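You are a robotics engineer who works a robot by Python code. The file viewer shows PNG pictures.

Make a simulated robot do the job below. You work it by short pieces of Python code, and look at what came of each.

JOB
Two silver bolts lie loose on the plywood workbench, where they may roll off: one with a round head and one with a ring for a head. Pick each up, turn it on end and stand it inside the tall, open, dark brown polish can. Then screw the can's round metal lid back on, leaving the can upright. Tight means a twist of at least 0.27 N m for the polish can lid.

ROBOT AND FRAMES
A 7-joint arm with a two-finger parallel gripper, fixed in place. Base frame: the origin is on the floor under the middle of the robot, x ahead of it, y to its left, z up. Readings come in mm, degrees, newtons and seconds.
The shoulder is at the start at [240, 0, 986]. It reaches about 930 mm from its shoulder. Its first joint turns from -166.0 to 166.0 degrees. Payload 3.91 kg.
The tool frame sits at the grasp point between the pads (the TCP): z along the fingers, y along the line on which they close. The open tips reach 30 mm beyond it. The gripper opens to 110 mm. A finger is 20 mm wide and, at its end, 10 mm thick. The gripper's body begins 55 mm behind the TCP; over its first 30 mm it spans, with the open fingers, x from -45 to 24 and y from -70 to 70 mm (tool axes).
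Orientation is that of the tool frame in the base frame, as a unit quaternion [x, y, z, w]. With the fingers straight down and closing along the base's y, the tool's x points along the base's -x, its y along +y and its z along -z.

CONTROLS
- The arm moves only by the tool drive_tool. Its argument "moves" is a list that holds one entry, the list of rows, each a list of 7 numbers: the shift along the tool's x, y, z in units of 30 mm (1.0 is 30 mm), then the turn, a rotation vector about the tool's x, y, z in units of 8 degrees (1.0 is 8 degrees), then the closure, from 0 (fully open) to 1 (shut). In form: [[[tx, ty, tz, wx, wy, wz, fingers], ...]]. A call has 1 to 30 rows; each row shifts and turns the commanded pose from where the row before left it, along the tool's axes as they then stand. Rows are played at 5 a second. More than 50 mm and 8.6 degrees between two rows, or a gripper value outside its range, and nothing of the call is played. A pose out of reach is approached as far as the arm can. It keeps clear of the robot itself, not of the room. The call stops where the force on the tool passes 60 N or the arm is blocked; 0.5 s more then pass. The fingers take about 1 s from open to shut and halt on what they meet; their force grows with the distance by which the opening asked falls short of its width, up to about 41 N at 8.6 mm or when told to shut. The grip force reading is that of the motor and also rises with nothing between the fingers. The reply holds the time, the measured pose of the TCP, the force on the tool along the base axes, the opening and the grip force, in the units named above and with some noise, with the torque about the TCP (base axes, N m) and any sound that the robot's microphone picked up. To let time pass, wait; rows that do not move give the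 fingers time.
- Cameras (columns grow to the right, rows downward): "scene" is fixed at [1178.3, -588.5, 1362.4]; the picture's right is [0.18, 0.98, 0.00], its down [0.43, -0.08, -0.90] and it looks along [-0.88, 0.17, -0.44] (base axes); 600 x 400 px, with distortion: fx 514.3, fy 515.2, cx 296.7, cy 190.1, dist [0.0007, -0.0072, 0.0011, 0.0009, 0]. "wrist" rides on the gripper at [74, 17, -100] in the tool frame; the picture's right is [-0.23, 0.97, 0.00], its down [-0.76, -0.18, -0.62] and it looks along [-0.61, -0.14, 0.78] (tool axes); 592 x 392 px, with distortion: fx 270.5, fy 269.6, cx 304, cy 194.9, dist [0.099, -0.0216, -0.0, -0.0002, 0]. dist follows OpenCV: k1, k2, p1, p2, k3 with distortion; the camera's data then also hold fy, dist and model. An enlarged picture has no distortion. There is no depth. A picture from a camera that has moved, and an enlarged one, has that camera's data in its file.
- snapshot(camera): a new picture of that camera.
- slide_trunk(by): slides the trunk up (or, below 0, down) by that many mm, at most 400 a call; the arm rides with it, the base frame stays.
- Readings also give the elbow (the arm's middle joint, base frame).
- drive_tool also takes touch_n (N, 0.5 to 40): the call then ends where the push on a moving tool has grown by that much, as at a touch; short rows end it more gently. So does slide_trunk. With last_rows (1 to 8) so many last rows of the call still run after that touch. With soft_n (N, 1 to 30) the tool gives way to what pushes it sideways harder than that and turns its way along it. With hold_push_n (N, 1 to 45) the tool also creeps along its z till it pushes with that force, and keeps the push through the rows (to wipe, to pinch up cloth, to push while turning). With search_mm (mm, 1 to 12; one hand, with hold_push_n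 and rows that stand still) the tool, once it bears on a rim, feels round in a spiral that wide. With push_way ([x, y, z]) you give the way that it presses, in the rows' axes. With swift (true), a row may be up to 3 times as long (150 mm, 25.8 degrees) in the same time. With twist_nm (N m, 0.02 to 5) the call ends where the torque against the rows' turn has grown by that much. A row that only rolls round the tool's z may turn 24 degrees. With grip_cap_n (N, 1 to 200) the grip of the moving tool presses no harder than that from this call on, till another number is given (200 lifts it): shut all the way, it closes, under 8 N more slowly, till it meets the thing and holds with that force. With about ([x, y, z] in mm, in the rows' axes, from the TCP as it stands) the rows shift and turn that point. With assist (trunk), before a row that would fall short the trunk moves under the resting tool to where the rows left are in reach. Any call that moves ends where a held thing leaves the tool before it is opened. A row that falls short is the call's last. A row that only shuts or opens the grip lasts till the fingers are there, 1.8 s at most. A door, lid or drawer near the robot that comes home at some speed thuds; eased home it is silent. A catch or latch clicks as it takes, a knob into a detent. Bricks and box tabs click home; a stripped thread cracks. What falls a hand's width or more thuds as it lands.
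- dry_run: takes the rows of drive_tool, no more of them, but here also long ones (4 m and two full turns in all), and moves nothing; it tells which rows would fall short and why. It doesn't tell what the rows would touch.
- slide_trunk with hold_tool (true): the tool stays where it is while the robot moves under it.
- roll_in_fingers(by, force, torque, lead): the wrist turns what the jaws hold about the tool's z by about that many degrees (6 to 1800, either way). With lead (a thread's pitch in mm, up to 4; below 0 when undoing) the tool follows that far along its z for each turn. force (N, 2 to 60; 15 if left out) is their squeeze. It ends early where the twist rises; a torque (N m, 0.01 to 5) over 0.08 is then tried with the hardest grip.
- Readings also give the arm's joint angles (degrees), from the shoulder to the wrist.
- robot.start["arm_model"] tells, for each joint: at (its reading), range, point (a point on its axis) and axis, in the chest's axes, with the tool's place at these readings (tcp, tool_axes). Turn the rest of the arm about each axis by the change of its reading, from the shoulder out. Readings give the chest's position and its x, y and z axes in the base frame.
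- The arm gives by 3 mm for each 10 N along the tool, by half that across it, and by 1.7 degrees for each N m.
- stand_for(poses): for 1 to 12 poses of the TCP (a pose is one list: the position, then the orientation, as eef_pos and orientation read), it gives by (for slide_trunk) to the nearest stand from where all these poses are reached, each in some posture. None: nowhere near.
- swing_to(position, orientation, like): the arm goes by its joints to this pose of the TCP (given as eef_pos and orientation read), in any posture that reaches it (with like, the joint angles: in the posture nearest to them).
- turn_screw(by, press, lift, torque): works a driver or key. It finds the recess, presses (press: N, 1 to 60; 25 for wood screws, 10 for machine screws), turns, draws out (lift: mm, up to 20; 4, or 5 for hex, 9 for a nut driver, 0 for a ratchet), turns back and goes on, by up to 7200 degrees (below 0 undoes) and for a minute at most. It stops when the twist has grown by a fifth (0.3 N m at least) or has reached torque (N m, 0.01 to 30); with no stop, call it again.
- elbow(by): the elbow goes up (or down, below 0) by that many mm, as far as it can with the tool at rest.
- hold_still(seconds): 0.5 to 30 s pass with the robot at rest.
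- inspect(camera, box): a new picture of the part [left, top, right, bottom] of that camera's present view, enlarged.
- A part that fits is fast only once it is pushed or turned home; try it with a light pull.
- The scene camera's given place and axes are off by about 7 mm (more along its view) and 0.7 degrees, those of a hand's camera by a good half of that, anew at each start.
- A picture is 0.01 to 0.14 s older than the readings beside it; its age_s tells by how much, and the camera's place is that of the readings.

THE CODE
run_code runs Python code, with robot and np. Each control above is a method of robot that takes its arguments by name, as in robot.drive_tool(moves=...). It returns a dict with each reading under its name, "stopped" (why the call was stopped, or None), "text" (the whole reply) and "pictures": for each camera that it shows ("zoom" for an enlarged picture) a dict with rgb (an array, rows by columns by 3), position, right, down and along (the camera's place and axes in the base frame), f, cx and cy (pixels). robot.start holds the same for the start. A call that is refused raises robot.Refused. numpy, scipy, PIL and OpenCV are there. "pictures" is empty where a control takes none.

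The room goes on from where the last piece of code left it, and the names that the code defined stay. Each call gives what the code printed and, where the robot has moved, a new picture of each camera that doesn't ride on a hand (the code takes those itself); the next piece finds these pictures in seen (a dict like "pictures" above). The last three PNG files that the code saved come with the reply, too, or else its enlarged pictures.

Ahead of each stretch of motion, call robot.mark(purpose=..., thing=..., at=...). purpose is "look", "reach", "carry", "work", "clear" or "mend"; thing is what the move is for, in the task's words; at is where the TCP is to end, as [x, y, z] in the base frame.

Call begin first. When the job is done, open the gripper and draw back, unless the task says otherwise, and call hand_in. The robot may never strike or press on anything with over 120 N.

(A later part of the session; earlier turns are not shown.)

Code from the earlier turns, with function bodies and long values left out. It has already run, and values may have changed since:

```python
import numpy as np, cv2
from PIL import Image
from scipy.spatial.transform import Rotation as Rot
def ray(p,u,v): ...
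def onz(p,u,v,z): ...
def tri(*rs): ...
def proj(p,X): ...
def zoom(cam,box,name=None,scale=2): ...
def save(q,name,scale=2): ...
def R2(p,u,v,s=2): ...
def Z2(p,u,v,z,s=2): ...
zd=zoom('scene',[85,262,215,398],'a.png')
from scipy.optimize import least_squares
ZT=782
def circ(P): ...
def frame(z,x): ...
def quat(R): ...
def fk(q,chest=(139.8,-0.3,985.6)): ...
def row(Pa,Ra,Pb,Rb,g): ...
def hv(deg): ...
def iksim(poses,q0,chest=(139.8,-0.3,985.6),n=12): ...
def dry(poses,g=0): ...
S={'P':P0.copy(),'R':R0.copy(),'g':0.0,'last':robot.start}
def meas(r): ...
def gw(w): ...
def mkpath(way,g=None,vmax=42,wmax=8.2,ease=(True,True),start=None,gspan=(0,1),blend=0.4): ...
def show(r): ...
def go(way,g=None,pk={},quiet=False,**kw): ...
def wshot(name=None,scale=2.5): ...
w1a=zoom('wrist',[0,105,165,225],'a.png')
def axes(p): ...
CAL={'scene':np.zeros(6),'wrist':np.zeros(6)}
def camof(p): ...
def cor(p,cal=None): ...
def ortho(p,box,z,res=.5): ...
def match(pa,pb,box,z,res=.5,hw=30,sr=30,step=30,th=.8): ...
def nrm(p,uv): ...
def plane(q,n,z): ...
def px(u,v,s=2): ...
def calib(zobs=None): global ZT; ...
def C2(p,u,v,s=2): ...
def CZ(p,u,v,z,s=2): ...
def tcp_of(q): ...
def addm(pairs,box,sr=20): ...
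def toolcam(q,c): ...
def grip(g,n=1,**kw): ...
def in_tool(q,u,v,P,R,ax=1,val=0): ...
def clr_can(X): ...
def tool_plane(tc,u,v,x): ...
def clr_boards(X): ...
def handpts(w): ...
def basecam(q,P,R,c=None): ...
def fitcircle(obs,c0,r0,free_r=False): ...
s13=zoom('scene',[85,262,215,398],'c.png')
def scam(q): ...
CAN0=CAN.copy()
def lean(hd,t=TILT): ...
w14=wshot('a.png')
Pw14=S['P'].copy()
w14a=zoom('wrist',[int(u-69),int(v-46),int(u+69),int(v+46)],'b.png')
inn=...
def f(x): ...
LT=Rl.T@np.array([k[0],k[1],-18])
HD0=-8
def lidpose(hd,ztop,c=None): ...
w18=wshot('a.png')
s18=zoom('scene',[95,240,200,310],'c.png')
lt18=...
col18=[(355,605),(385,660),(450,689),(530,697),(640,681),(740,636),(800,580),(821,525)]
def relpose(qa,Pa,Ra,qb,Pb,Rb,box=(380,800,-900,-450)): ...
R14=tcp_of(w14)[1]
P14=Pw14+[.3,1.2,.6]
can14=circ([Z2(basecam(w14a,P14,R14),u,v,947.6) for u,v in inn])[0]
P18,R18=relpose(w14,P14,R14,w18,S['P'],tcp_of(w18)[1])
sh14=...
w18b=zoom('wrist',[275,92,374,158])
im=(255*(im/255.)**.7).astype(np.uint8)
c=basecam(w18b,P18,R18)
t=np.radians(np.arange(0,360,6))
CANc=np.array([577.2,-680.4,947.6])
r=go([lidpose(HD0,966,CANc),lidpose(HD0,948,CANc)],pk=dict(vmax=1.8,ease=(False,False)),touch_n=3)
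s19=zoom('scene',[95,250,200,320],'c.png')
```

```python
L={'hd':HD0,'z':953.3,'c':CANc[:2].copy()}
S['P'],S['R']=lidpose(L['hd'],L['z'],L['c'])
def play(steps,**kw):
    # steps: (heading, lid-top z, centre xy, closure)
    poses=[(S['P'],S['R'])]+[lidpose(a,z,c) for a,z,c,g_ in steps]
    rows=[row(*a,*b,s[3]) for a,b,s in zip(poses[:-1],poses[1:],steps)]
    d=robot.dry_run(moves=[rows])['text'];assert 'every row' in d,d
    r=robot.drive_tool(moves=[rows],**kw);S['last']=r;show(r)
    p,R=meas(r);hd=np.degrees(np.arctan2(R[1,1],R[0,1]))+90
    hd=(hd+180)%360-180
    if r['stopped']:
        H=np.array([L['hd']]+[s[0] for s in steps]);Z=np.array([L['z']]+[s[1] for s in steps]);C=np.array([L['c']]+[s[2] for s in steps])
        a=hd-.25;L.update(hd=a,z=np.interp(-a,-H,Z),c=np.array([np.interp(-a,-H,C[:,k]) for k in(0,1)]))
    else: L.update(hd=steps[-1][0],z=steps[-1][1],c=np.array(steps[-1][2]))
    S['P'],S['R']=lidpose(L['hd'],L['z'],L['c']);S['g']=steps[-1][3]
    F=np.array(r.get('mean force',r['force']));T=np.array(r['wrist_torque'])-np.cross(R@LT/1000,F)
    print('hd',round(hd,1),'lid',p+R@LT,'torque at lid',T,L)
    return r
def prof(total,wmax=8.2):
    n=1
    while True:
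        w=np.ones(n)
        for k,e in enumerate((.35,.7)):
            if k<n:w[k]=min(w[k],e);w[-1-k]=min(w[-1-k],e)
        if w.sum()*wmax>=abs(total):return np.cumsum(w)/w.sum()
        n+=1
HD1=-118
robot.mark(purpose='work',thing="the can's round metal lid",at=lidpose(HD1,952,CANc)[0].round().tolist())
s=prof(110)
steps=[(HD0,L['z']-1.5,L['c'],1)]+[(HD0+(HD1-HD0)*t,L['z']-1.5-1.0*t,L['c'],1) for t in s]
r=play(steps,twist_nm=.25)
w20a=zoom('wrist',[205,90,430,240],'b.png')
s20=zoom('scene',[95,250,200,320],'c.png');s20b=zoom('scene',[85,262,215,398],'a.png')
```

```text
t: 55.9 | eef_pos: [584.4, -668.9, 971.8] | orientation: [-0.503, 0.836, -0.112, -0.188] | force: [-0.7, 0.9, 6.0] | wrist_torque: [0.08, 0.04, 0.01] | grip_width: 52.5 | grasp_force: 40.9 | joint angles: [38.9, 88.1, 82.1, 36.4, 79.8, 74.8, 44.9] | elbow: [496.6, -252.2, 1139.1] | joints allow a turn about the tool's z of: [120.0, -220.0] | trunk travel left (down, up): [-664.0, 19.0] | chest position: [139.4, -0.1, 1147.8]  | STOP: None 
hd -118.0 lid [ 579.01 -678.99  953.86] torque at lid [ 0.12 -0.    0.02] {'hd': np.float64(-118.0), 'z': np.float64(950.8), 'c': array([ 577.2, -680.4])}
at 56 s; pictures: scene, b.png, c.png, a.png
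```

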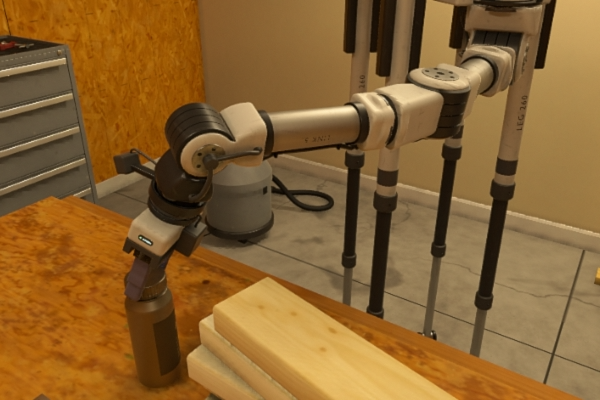

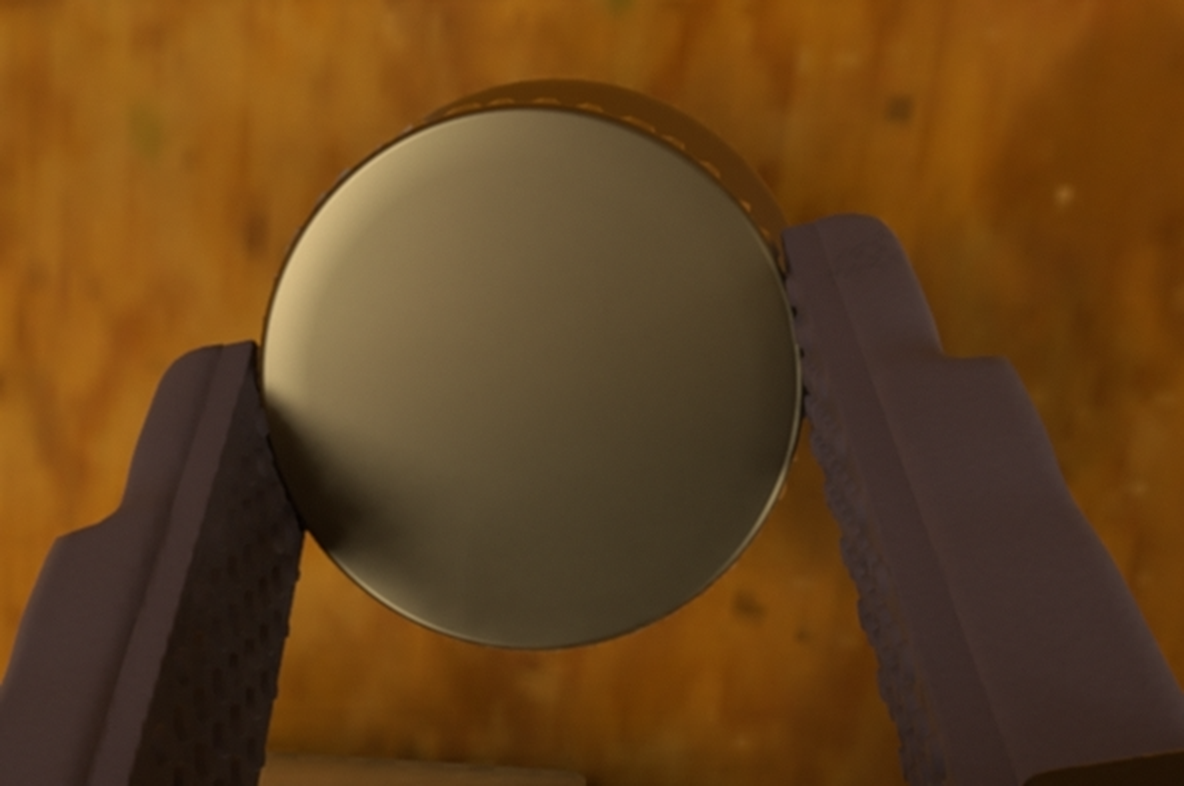

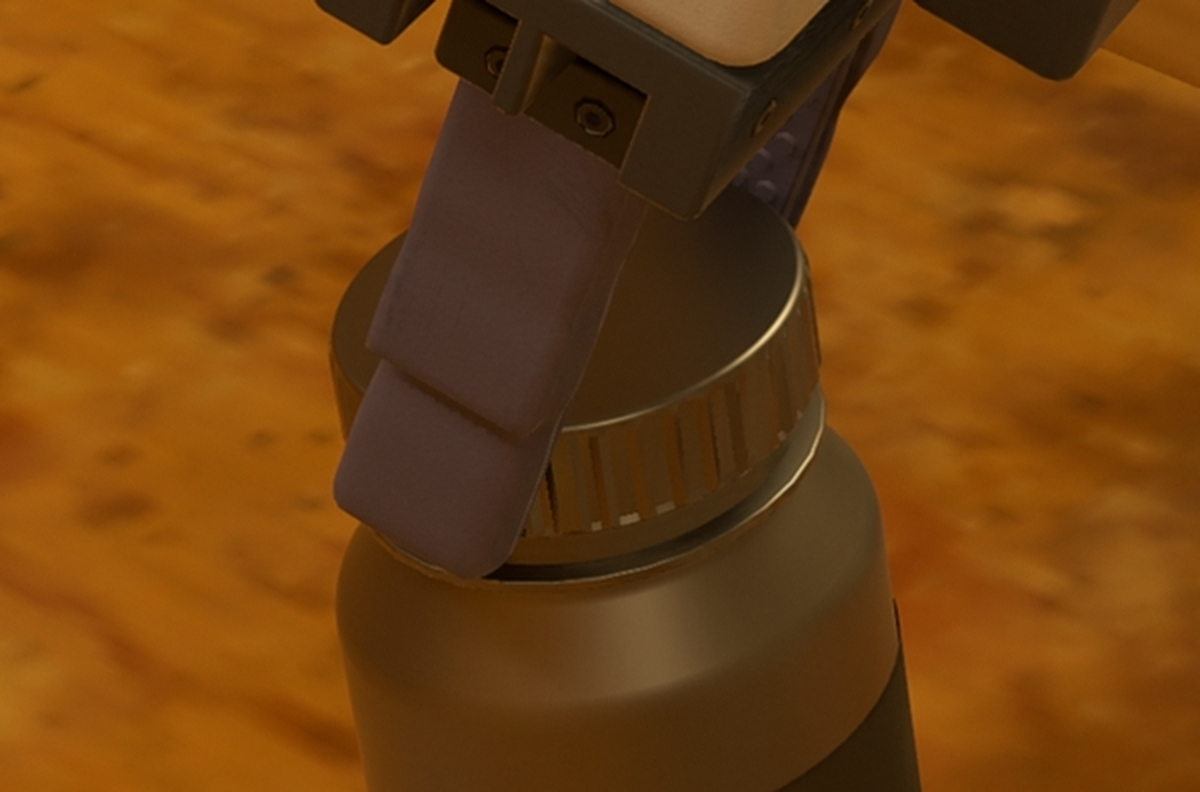

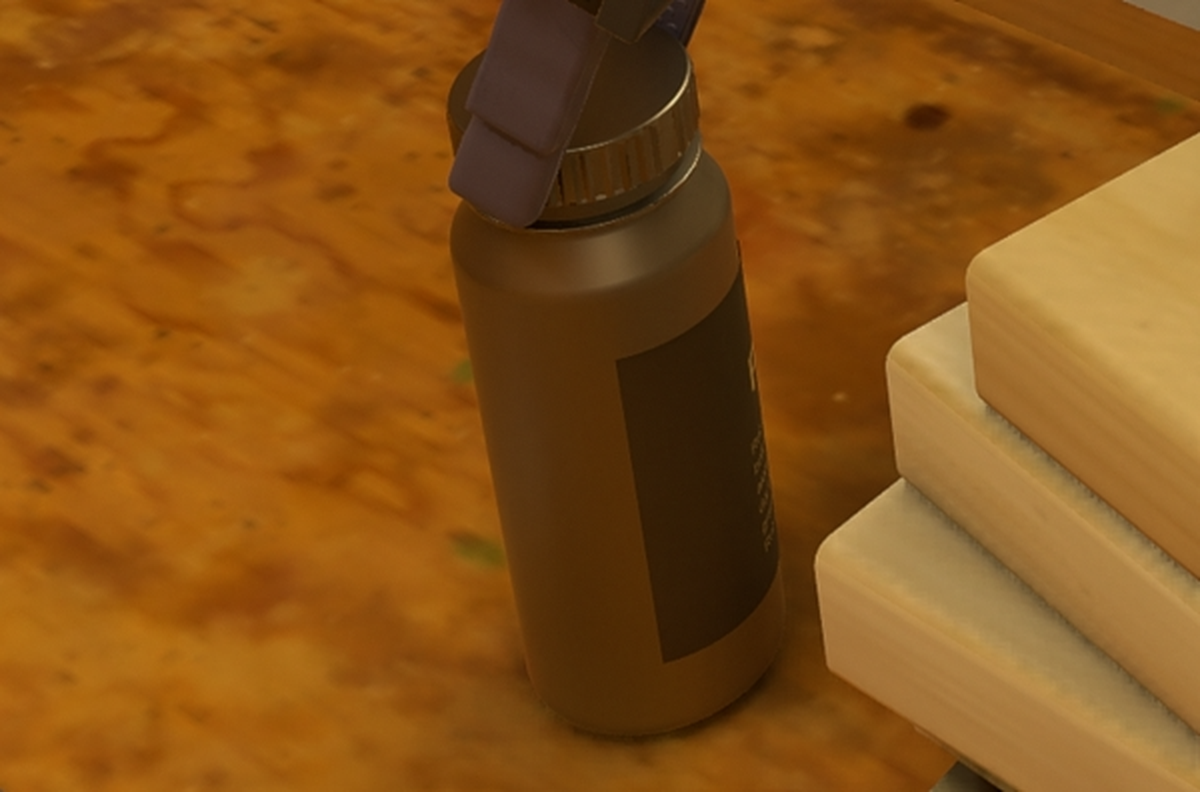

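```python
def oncyl(cam,u,v,c,R=31.6,s=2):
    o,d=R2(cam,u,v,s);oo=o[:2]-np.array(c)[:2];a=d[:2]@d[:2];b_=oo@d[:2];t=(-b_-np.sqrt(b_*b_-a*(oo@oo-R*R)))/a;X=o+t*d
    return round(np.degrees(np.arctan2(X[1]-c[1],X[0]-c[0])),1),round(X[2],1)
CS=[579.5,-680.15]
print('start edge A',oncyl(scam(zd),515,361,CAN0),oncyl(scam(zd),568,663,CAN0))
print('before edge A',oncyl(scam(s13),531,363,CS),oncyl(scam(s13),582,666,CS))
print('now edge B',oncyl(scam(s20b),617,360,CS),oncyl(scam(s20b),664,662,CS))
print('start text',oncyl(cor(w1a),617,286,[575.7,-685.2]),oncyl(cor(w1a),682,268,[575.7,-685.2]),oncyl(cor(w1a),752,200,[575.7,-685.2]))
s20c=zoom('scene',[105,310,210,380],'a.png')
print(S['last']['text'])
```

```text
start edge A (np.float64(-23.2), np.float64(897.4)) (np.float64(-23.7), np.float64(804.1))
before edge A (np.float64(-25.1), np.float64(898.2)) (np.float64(-26.2), np.float64(804.6))
now edge B (np.float64(10.4), np.float64(897.9)) (np.float64(9.9), np.float64(804.8))
start text (np.float64(163.4), np.float64(862.9)) (np.float64(153.5), np.float64(846.4)) (np.float64(154.5), np.float64(815.9))
t: 55.9
eef_pos: [584.4, -668.9, 971.8]
orientation: [-0.503, 0.836, -0.112, -0.188]
force: [-0.7, 0.9, 6.0]
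wrist_torque: [0.08, 0.04, 0.01]
grip_width: 52.5
grasp_force: 40.9
joint angles: [38.9, 88.1, 82.1, 36.4, 79.8, 74.8, 44.9]
elbow: [496.6, -252.2, 1139.1]
joints allow a turn about the tool's z of: [120.0, -220.0]
trunk travel left (down, up): [-664.0, 19.0]
chest position: [139.4, -0.1, 1147.8]
chest axes: [[1.0, 0.0, 0.0004], [0.0, 1.0, -0.0003], [-0.0004, 0.0003, 1.0]]
at 56 s; pictures: a.png
```

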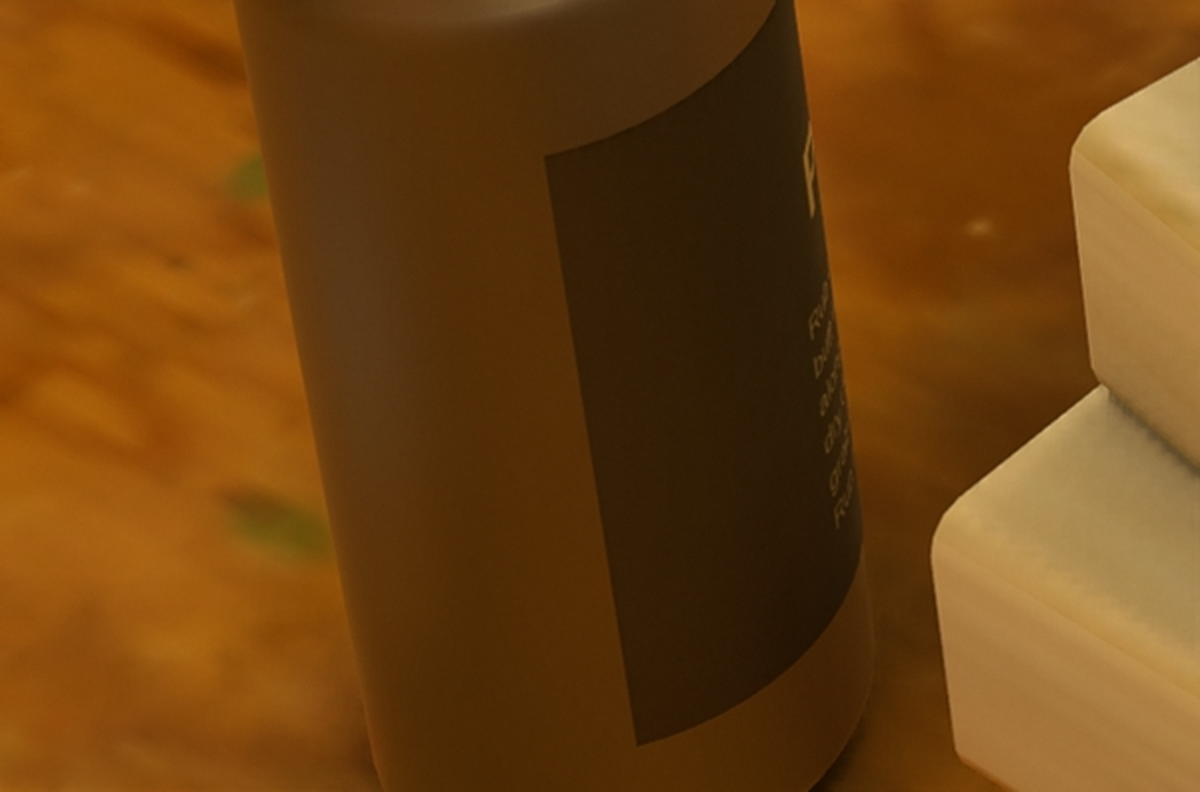

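```python
print('now text',oncyl(scam(s20c),809,322,CS),oncyl(scam(s20c),836,530,CS))
Ts=[];Fs=[];Ps=[]
for i in range(2):
    r=robot.hold_still(seconds=.5);show(r)
print(list(r.keys()))
lt19=[(333,345),(400,236),(500,186),(625,165),(720,178),(780,212),(765,338),(700,384),(620,414),(520,427),(420,416),(355,383)]
lt20=[(330,340),(350,285),(400,237),(770,206),(803,262),(775,332),(700,387),(620,418),(570,427)]
for q,p_ in((s19,lt19),(s20,lt20)):print(circ([Z2(scam(q),u,v,953) for u,v in p_]))
```

```text
now text (np.float64(74.1), np.float64(848.3)) (np.float64(73.3), np.float64(814.3))
t: 56.4 | eef_pos: [584.3, -668.9, 971.8] | orientation: [-0.503, 0.836, -0.113, -0.187] | force: [-0.6, 0.1, 4.7] | mean force: [-0.11, 0.33, 5.3] | wrist_torque: [0.07, 0.03, 0.01] | grip_width: 52.5 | grasp_force: 40.7 | joint angles: [38.9, 88.1, 82.1, 36.3, 79.8, 74.8, 45.0] | elbow: [496.6, -252.2, 1139.1] | trunk travel left (down, up): [-664.0, 19.0] | chest position: [139.5, 0.1, 1147.7]  | STOP: None 
t: 56.9 | eef_pos: [584.3, -668.9, 971.8] | orientation: [-0.503, 0.836, -0.113, -0.187] | force: [-0.4, 0.2, 5.5] | mean force: [-0.22, 0.43, 5.19] | wrist_torque: [0.02, 0.04, 0.02] | grip_width: 52.5 | grasp_force: 40.3 | joint angles: [38.9, 88.1, 82.1, 36.3, 79.8, 74.8, 45.0] | elbow: [496.6, -252.2, 1139.1] | trunk travel left (down, up): [-664.0, 19.0] | chest position: [139.5, 0.0, 1147.7]  | STOP: None 
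['stopped', 'text', 't', 'eef_pos', 'orientation', 'force', 'mean force', 'wrist_torque', 'grip_width', 'grasp_force', 'joint angles', 'elbow', 'trunk travel left (down, up)', 'chest position', 'chest axes', 'pictures']
(array([ 578.1 , -679.68,   26.49]), np.float64(0.4991897694427898))
(array([ 578.65, -679.72,   26.69]), np.float64(0.4345543198252386))
at 57 s; pictures: scene
```

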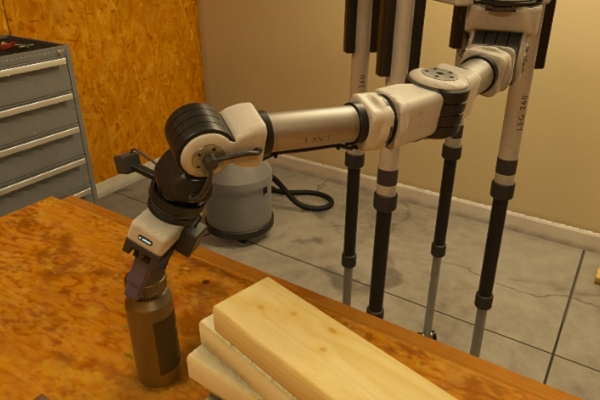

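```python
HDb=-22
robot.mark(purpose='mend',thing='polish can',at=lidpose(HDb,953,CANc)[0].round().tolist())
c0=L['c'].copy()
steps=[(HD1,952.4,c0,1)]+[(HD1+(HDb-HD1)*t,952.5+.6*t,c0,1) for t in prof(96)]
r=play(steps)
s21=zoom('scene',[85,262,215,398],'a.png')
robot.mark(purpose='work',thing="the can's round metal lid",at=lidpose(HD1,952,CANc)[0].round().tolist())
steps=[(HDb,953.1-5.4*t,c0+hv(HDb)[:2]*.9*t,1) for t in (.4,.75,1)]
r=play(steps)
s22=zoom('scene',[95,250,200,320],'c.png');w22a=zoom('wrist',[205,90,430,240],'b.png')
```

```text
t: 60.1 | eef_pos: [568.8, -675.1, 971.5] | orientation: [0.958, -0.186, 0.214, 0.043] | force: [-0.3, 0.4, 0.1] | wrist_torque: [0.02, -0.01, -0.01] | grip_width: 52.5 | grasp_force: 41.1 | joint angles: [45.8, 95.2, 100.2, 47.1, 103.4, 78.0, -73.4] | elbow: [465.2, -280.1, 1174.0] | joints allow a turn about the tool's z of: [240.0, -100.0] | trunk travel left (down, up): [-664.0, 19.0] | chest position: [139.8, -0.4, 1147.7]  | STOP: None 
hd -22.0 lid [ 579.36 -679.42  953.54] torque at lid [ 0.01 -0.01 -0.01] {'hd': np.float64(-22.0), 'z': np.float64(953.1), 'c': array([ 577.2, -680.4])}
t: 60.9 | eef_pos: [569.0, -674.8, 971.5] | orientation: [0.958, -0.186, 0.214, 0.044] | force: [-0.7, 0.6, 8.0] | wrist_torque: [0.07, 0.01, -0.01] | grip_width: 52.5 | grasp_force: 40.8 | joint angles: [45.8, 95.0, 100.1, 47.0, 103.5, 77.9, -73.4] | elbow: [465.8, -282.9, 1171.9] | joints allow a turn about the tool's z of: [240.0, -100.0] | trunk travel left (down, up): [-664.0, 19.0] | chest position: [139.5, 0.6, 1148.8]  | STOP: None 
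hd -22.0 lid [ 579.55 -679.16  953.55] torque at lid [ 0.09  0.08 -0.01] {'hd': -22, 'z': 947.7, 'c': array([ 578.03, -680.74])}
at 61 s; pictures: scene, a.png, c.png, b.png
```

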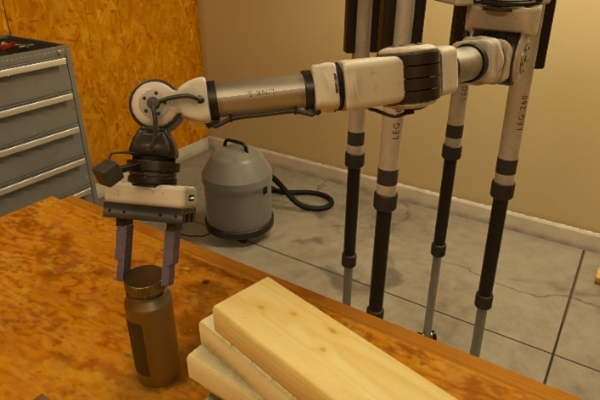

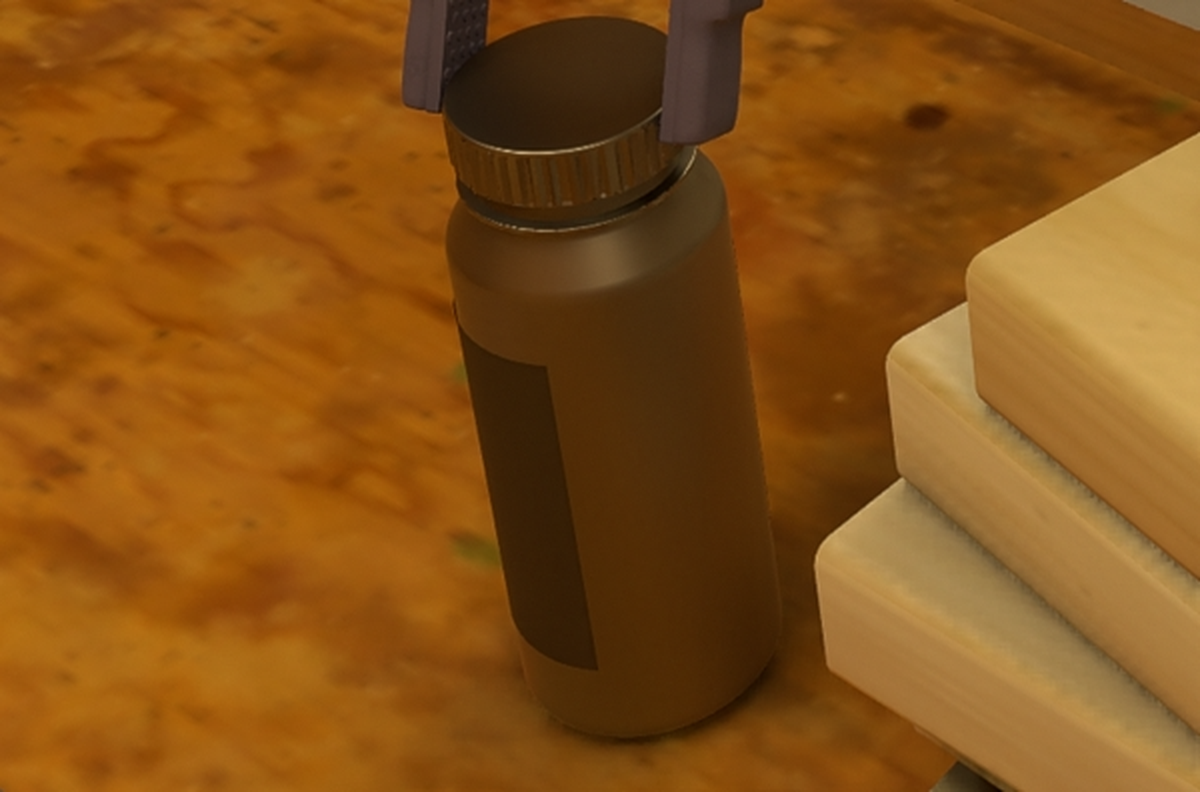

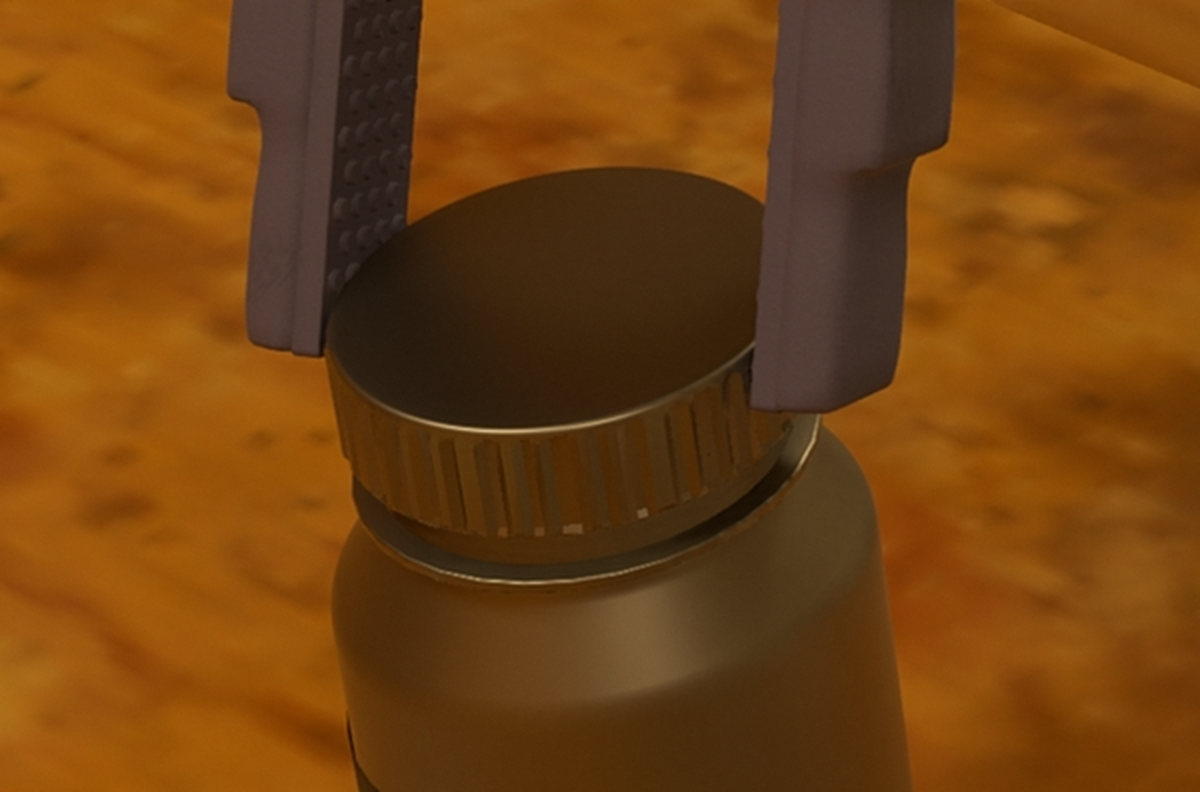

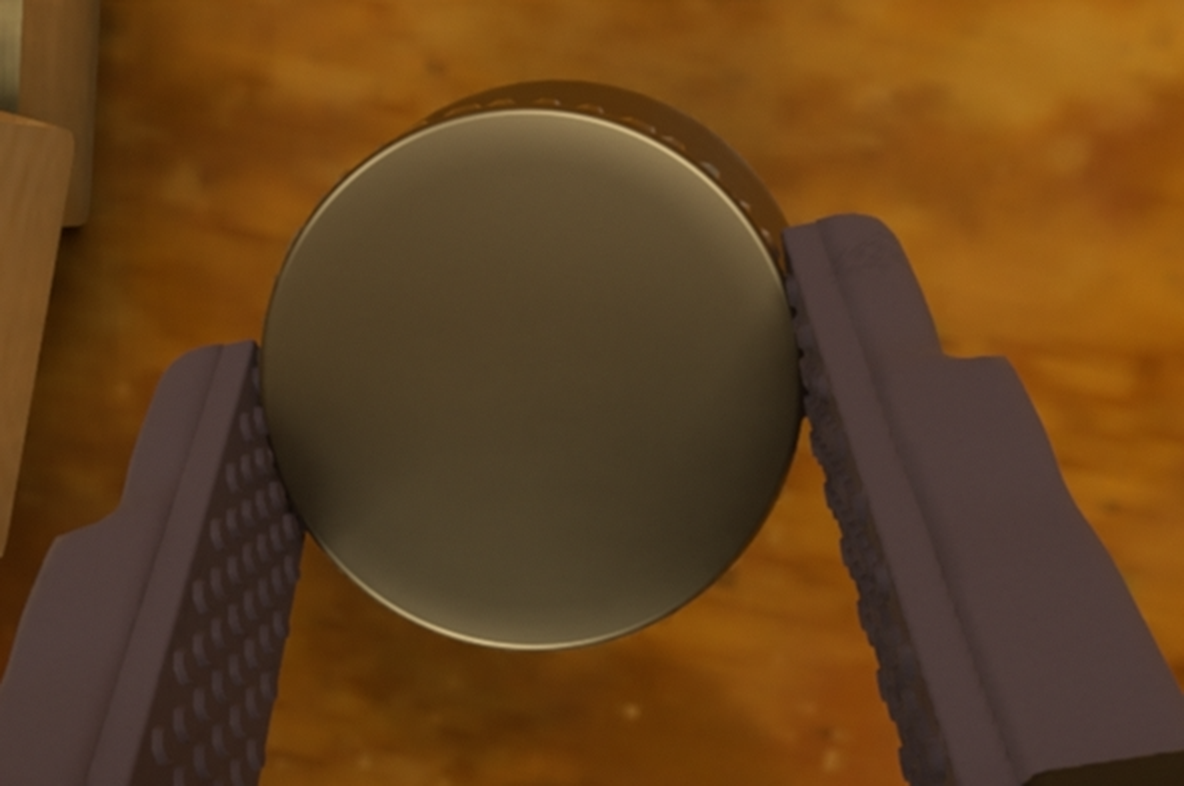

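```python
def comp(hd,F): return c0+F*(.058*hv(hd)+.06*hv(-63.4))[:2]
steps=[(HDb,947.7-6.5*t,comp(HDb,8+11*t),1) for t in (.5,1)]+[(HDb+(HD1-HDb)*t,941.2-1.4*t,comp(HDb+(HD1-HDb)*t,19),1) for t in prof(96)]
r=play(steps,twist_nm=.25)
s23=zoom('scene',[95,250,200,320],'c.png');w23a=zoom('wrist',[205,90,430,240],'b.png');s23b=zoom('scene',[85,262,215,398],'a.png')
```

```text
t: 64.4 | eef_pos: [583.8, -670.1, 969.5] | orientation: [-0.505, 0.834, -0.117, -0.189] | force: [0.8, 2.4, 19.1] | wrist_torque: [0.08, 0.17, 0.02] | grip_width: 52.5 | grasp_force: 41.1 | joint angles: [39.2, 88.1, 83.0, 35.9, 79.1, 73.9, 44.9] | elbow: [497.8, -256.7, 1142.7] | joints allow a turn about the tool's z of: [120.0, -220.0] | trunk travel left (down, up): [-664.0, 19.0] | chest position: [138.5, 2.0, 1148.9]  | STOP: None 
hd -117.6 lid [ 578.52 -680.38  951.64] torque at lid [0.23 0.08 0.02] {'hd': np.float64(-118.0), 'z': np.float64(939.8000000000001), 'c': array([ 577.19, -682.39])}
at 64 s; pictures: scene, c.png, b.png, a.png
```

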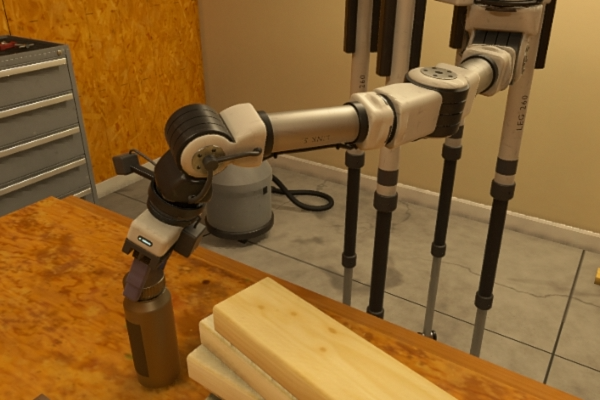

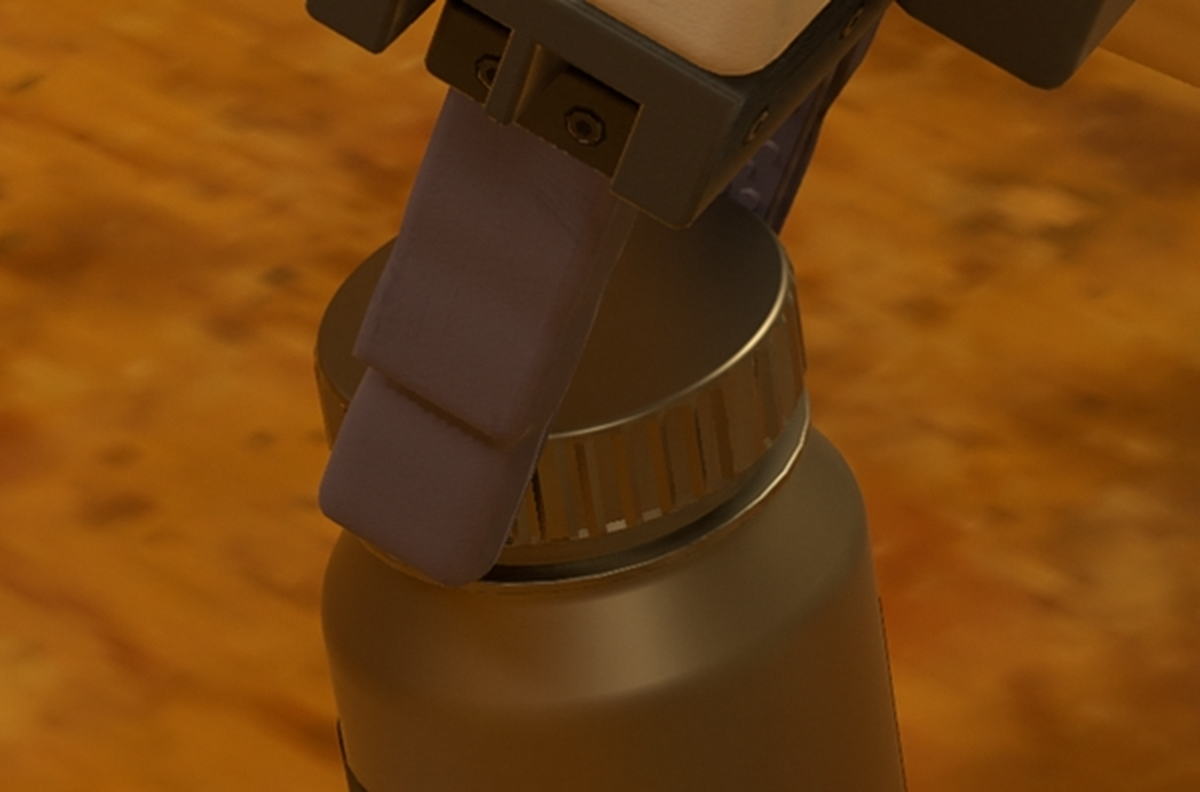

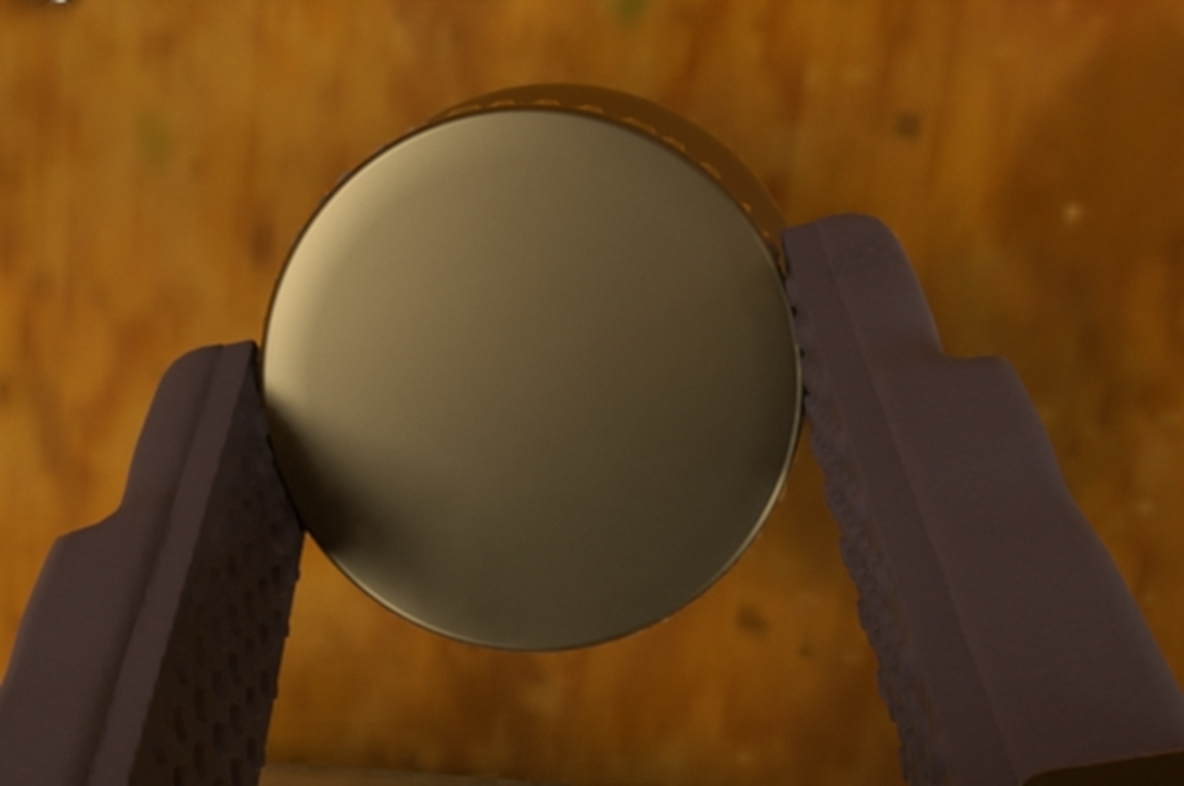

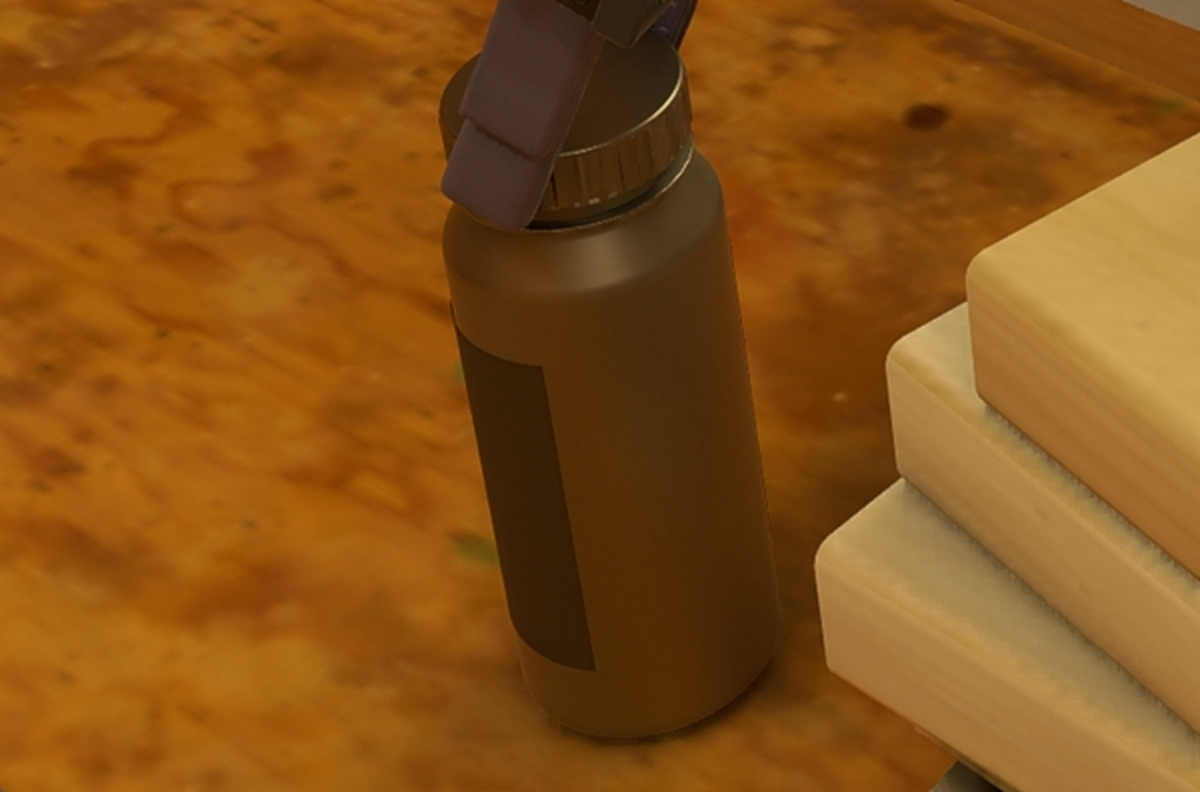

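```python
def comp(hd,F): return c0+F*(.035*hv(hd)+.035*hv(-50))[:2]
GO=gw(63)
def regrip(zfree,to=HD0):
    h0=L['hd'];z0=L['z'];cs=L['c'].copy()
    st=[(h0,z0+(zfree-z0)*t,cs+(c0-cs)*t,1) for t in (.45,.85,1)]+[(h0,zfree,c0,GO)]
    st+=[(h0+(to-h0)*t,zfree-.2*t,c0,GO) for t in prof(to-h0)]
    return play(st)
c0=np.array([577.2,-680.7])
r=regrip(952.5)
w24a=zoom('wrist',[205,90,430,240],'b.png');s24=zoom('scene',[95,250,200,320],'c.png')
```

```text
t: 69.1 | eef_pos: [567.2, -677.9, 969.4] | orientation: [0.974, -0.066, 0.215, 0.017] | force: [0.2, -0.9, -0.2] | wrist_torque: [0.0, -0.01, -0.03] | grip_width: 63.5 | grasp_force: 0.0 | joint angles: [52.8, 94.5, 102.2, 35.2, 102.0, 82.4, -81.8] | elbow: [429.9, -307.7, 1166.9] | joints allow a turn about the tool's z of: [250.0, -90.0] | trunk travel left (down, up): [-664.0, 19.0] | chest position: [140.6, 1.0, 1148.8]  | STOP: None 
hd -7.8 lid [ 578.4  -679.52  951.38] torque at lid [ 0.02 -0.01 -0.02] {'hd': np.float64(-8.0), 'z': np.float64(952.3), 'c': array([ 577.2, -680.7])}
at 69 s; pictures: scene, b.png, c.png
```

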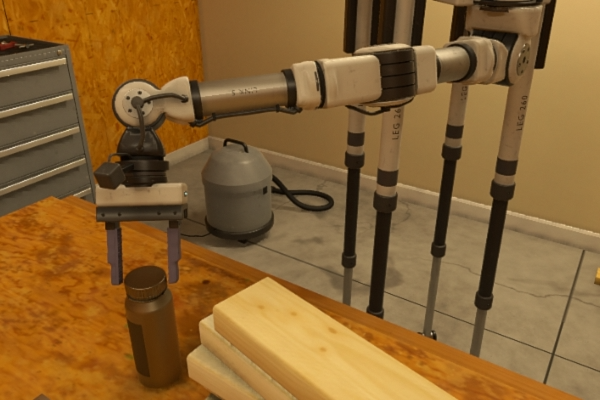

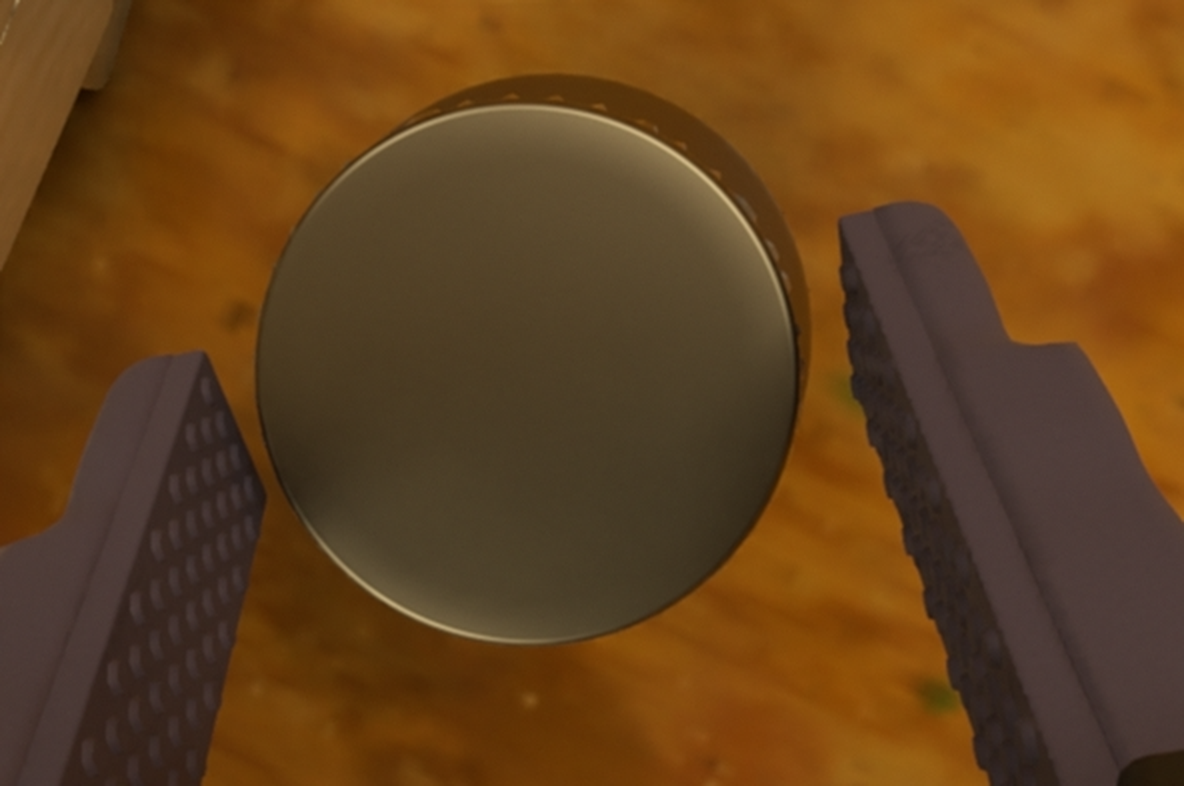

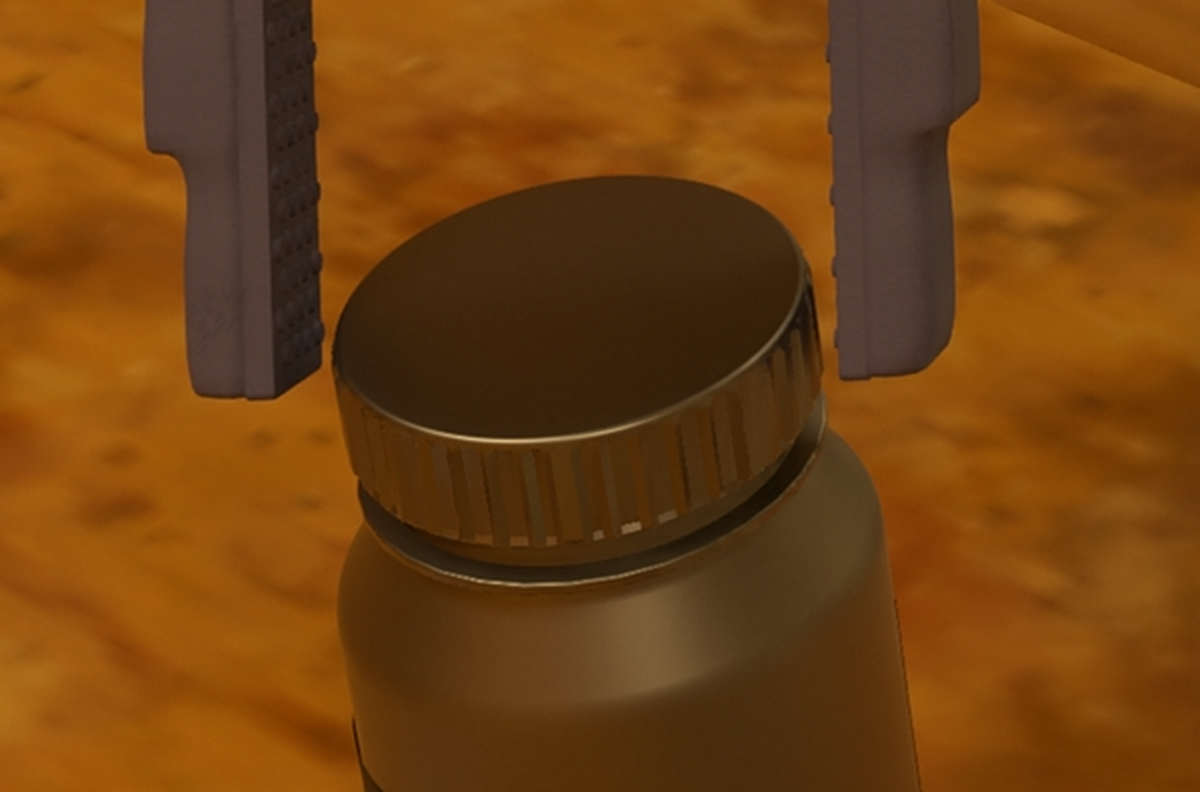

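```python
c0=np.array([577.6,-680.4])
def stroke(F,end=HD1,wmax=8.2,**kw):
    h0=L['hd'];z0=L['z'];dz=.64*F
    st=[(h0,z0,L['c'],1)]+[(h0,z0-dz*t,comp(h0,F*t),1) for t in (.35,.75,1)]
    st+=[(h0+(end-h0)*t,z0-dz-.8*t*(h0-end)/110,comp(h0+(end-h0)*t,F),1) for t in prof(h0-end,wmax)]
    return play(st,**kw)
r=stroke(20,twist_nm=.25)
s25=zoom('scene',[95,250,200,320],'c.png');w25a=zoom('wrist',[205,90,430,240],'b.png');s25b=zoom('scene',[85,262,215,398],'a.png')
```

```text
t: 73.9 | eef_pos: [584.5, -668.8, 969.1] | orientation: [-0.503, 0.834, -0.116, -0.193] | force: [0.9, 2.5, 19.2] | wrist_torque: [-0.07, 0.14, 0.04] | grip_width: 52.6 | grasp_force: 40.7 | joint angles: [39.2, 88.2, 83.5, 35.5, 78.0, 73.7, 45.7] | elbow: [496.6, -252.2, 1139.8] | joints allow a turn about the tool's z of: [120.0, -220.0] | trunk travel left (down, up): [-664.0, 19.0] | chest position: [139.9, 0.5, 1148.6]  | STOP: None 
hd -117.8 lid [ 579.05 -679.12  951.31] torque at lid [0.08 0.05 0.04] {'hd': np.float64(-118.0), 'z': np.float64(938.7), 'c': array([ 577.72, -681.55])}
at 74 s; pictures: scene, c.png, b.png, a.png
```

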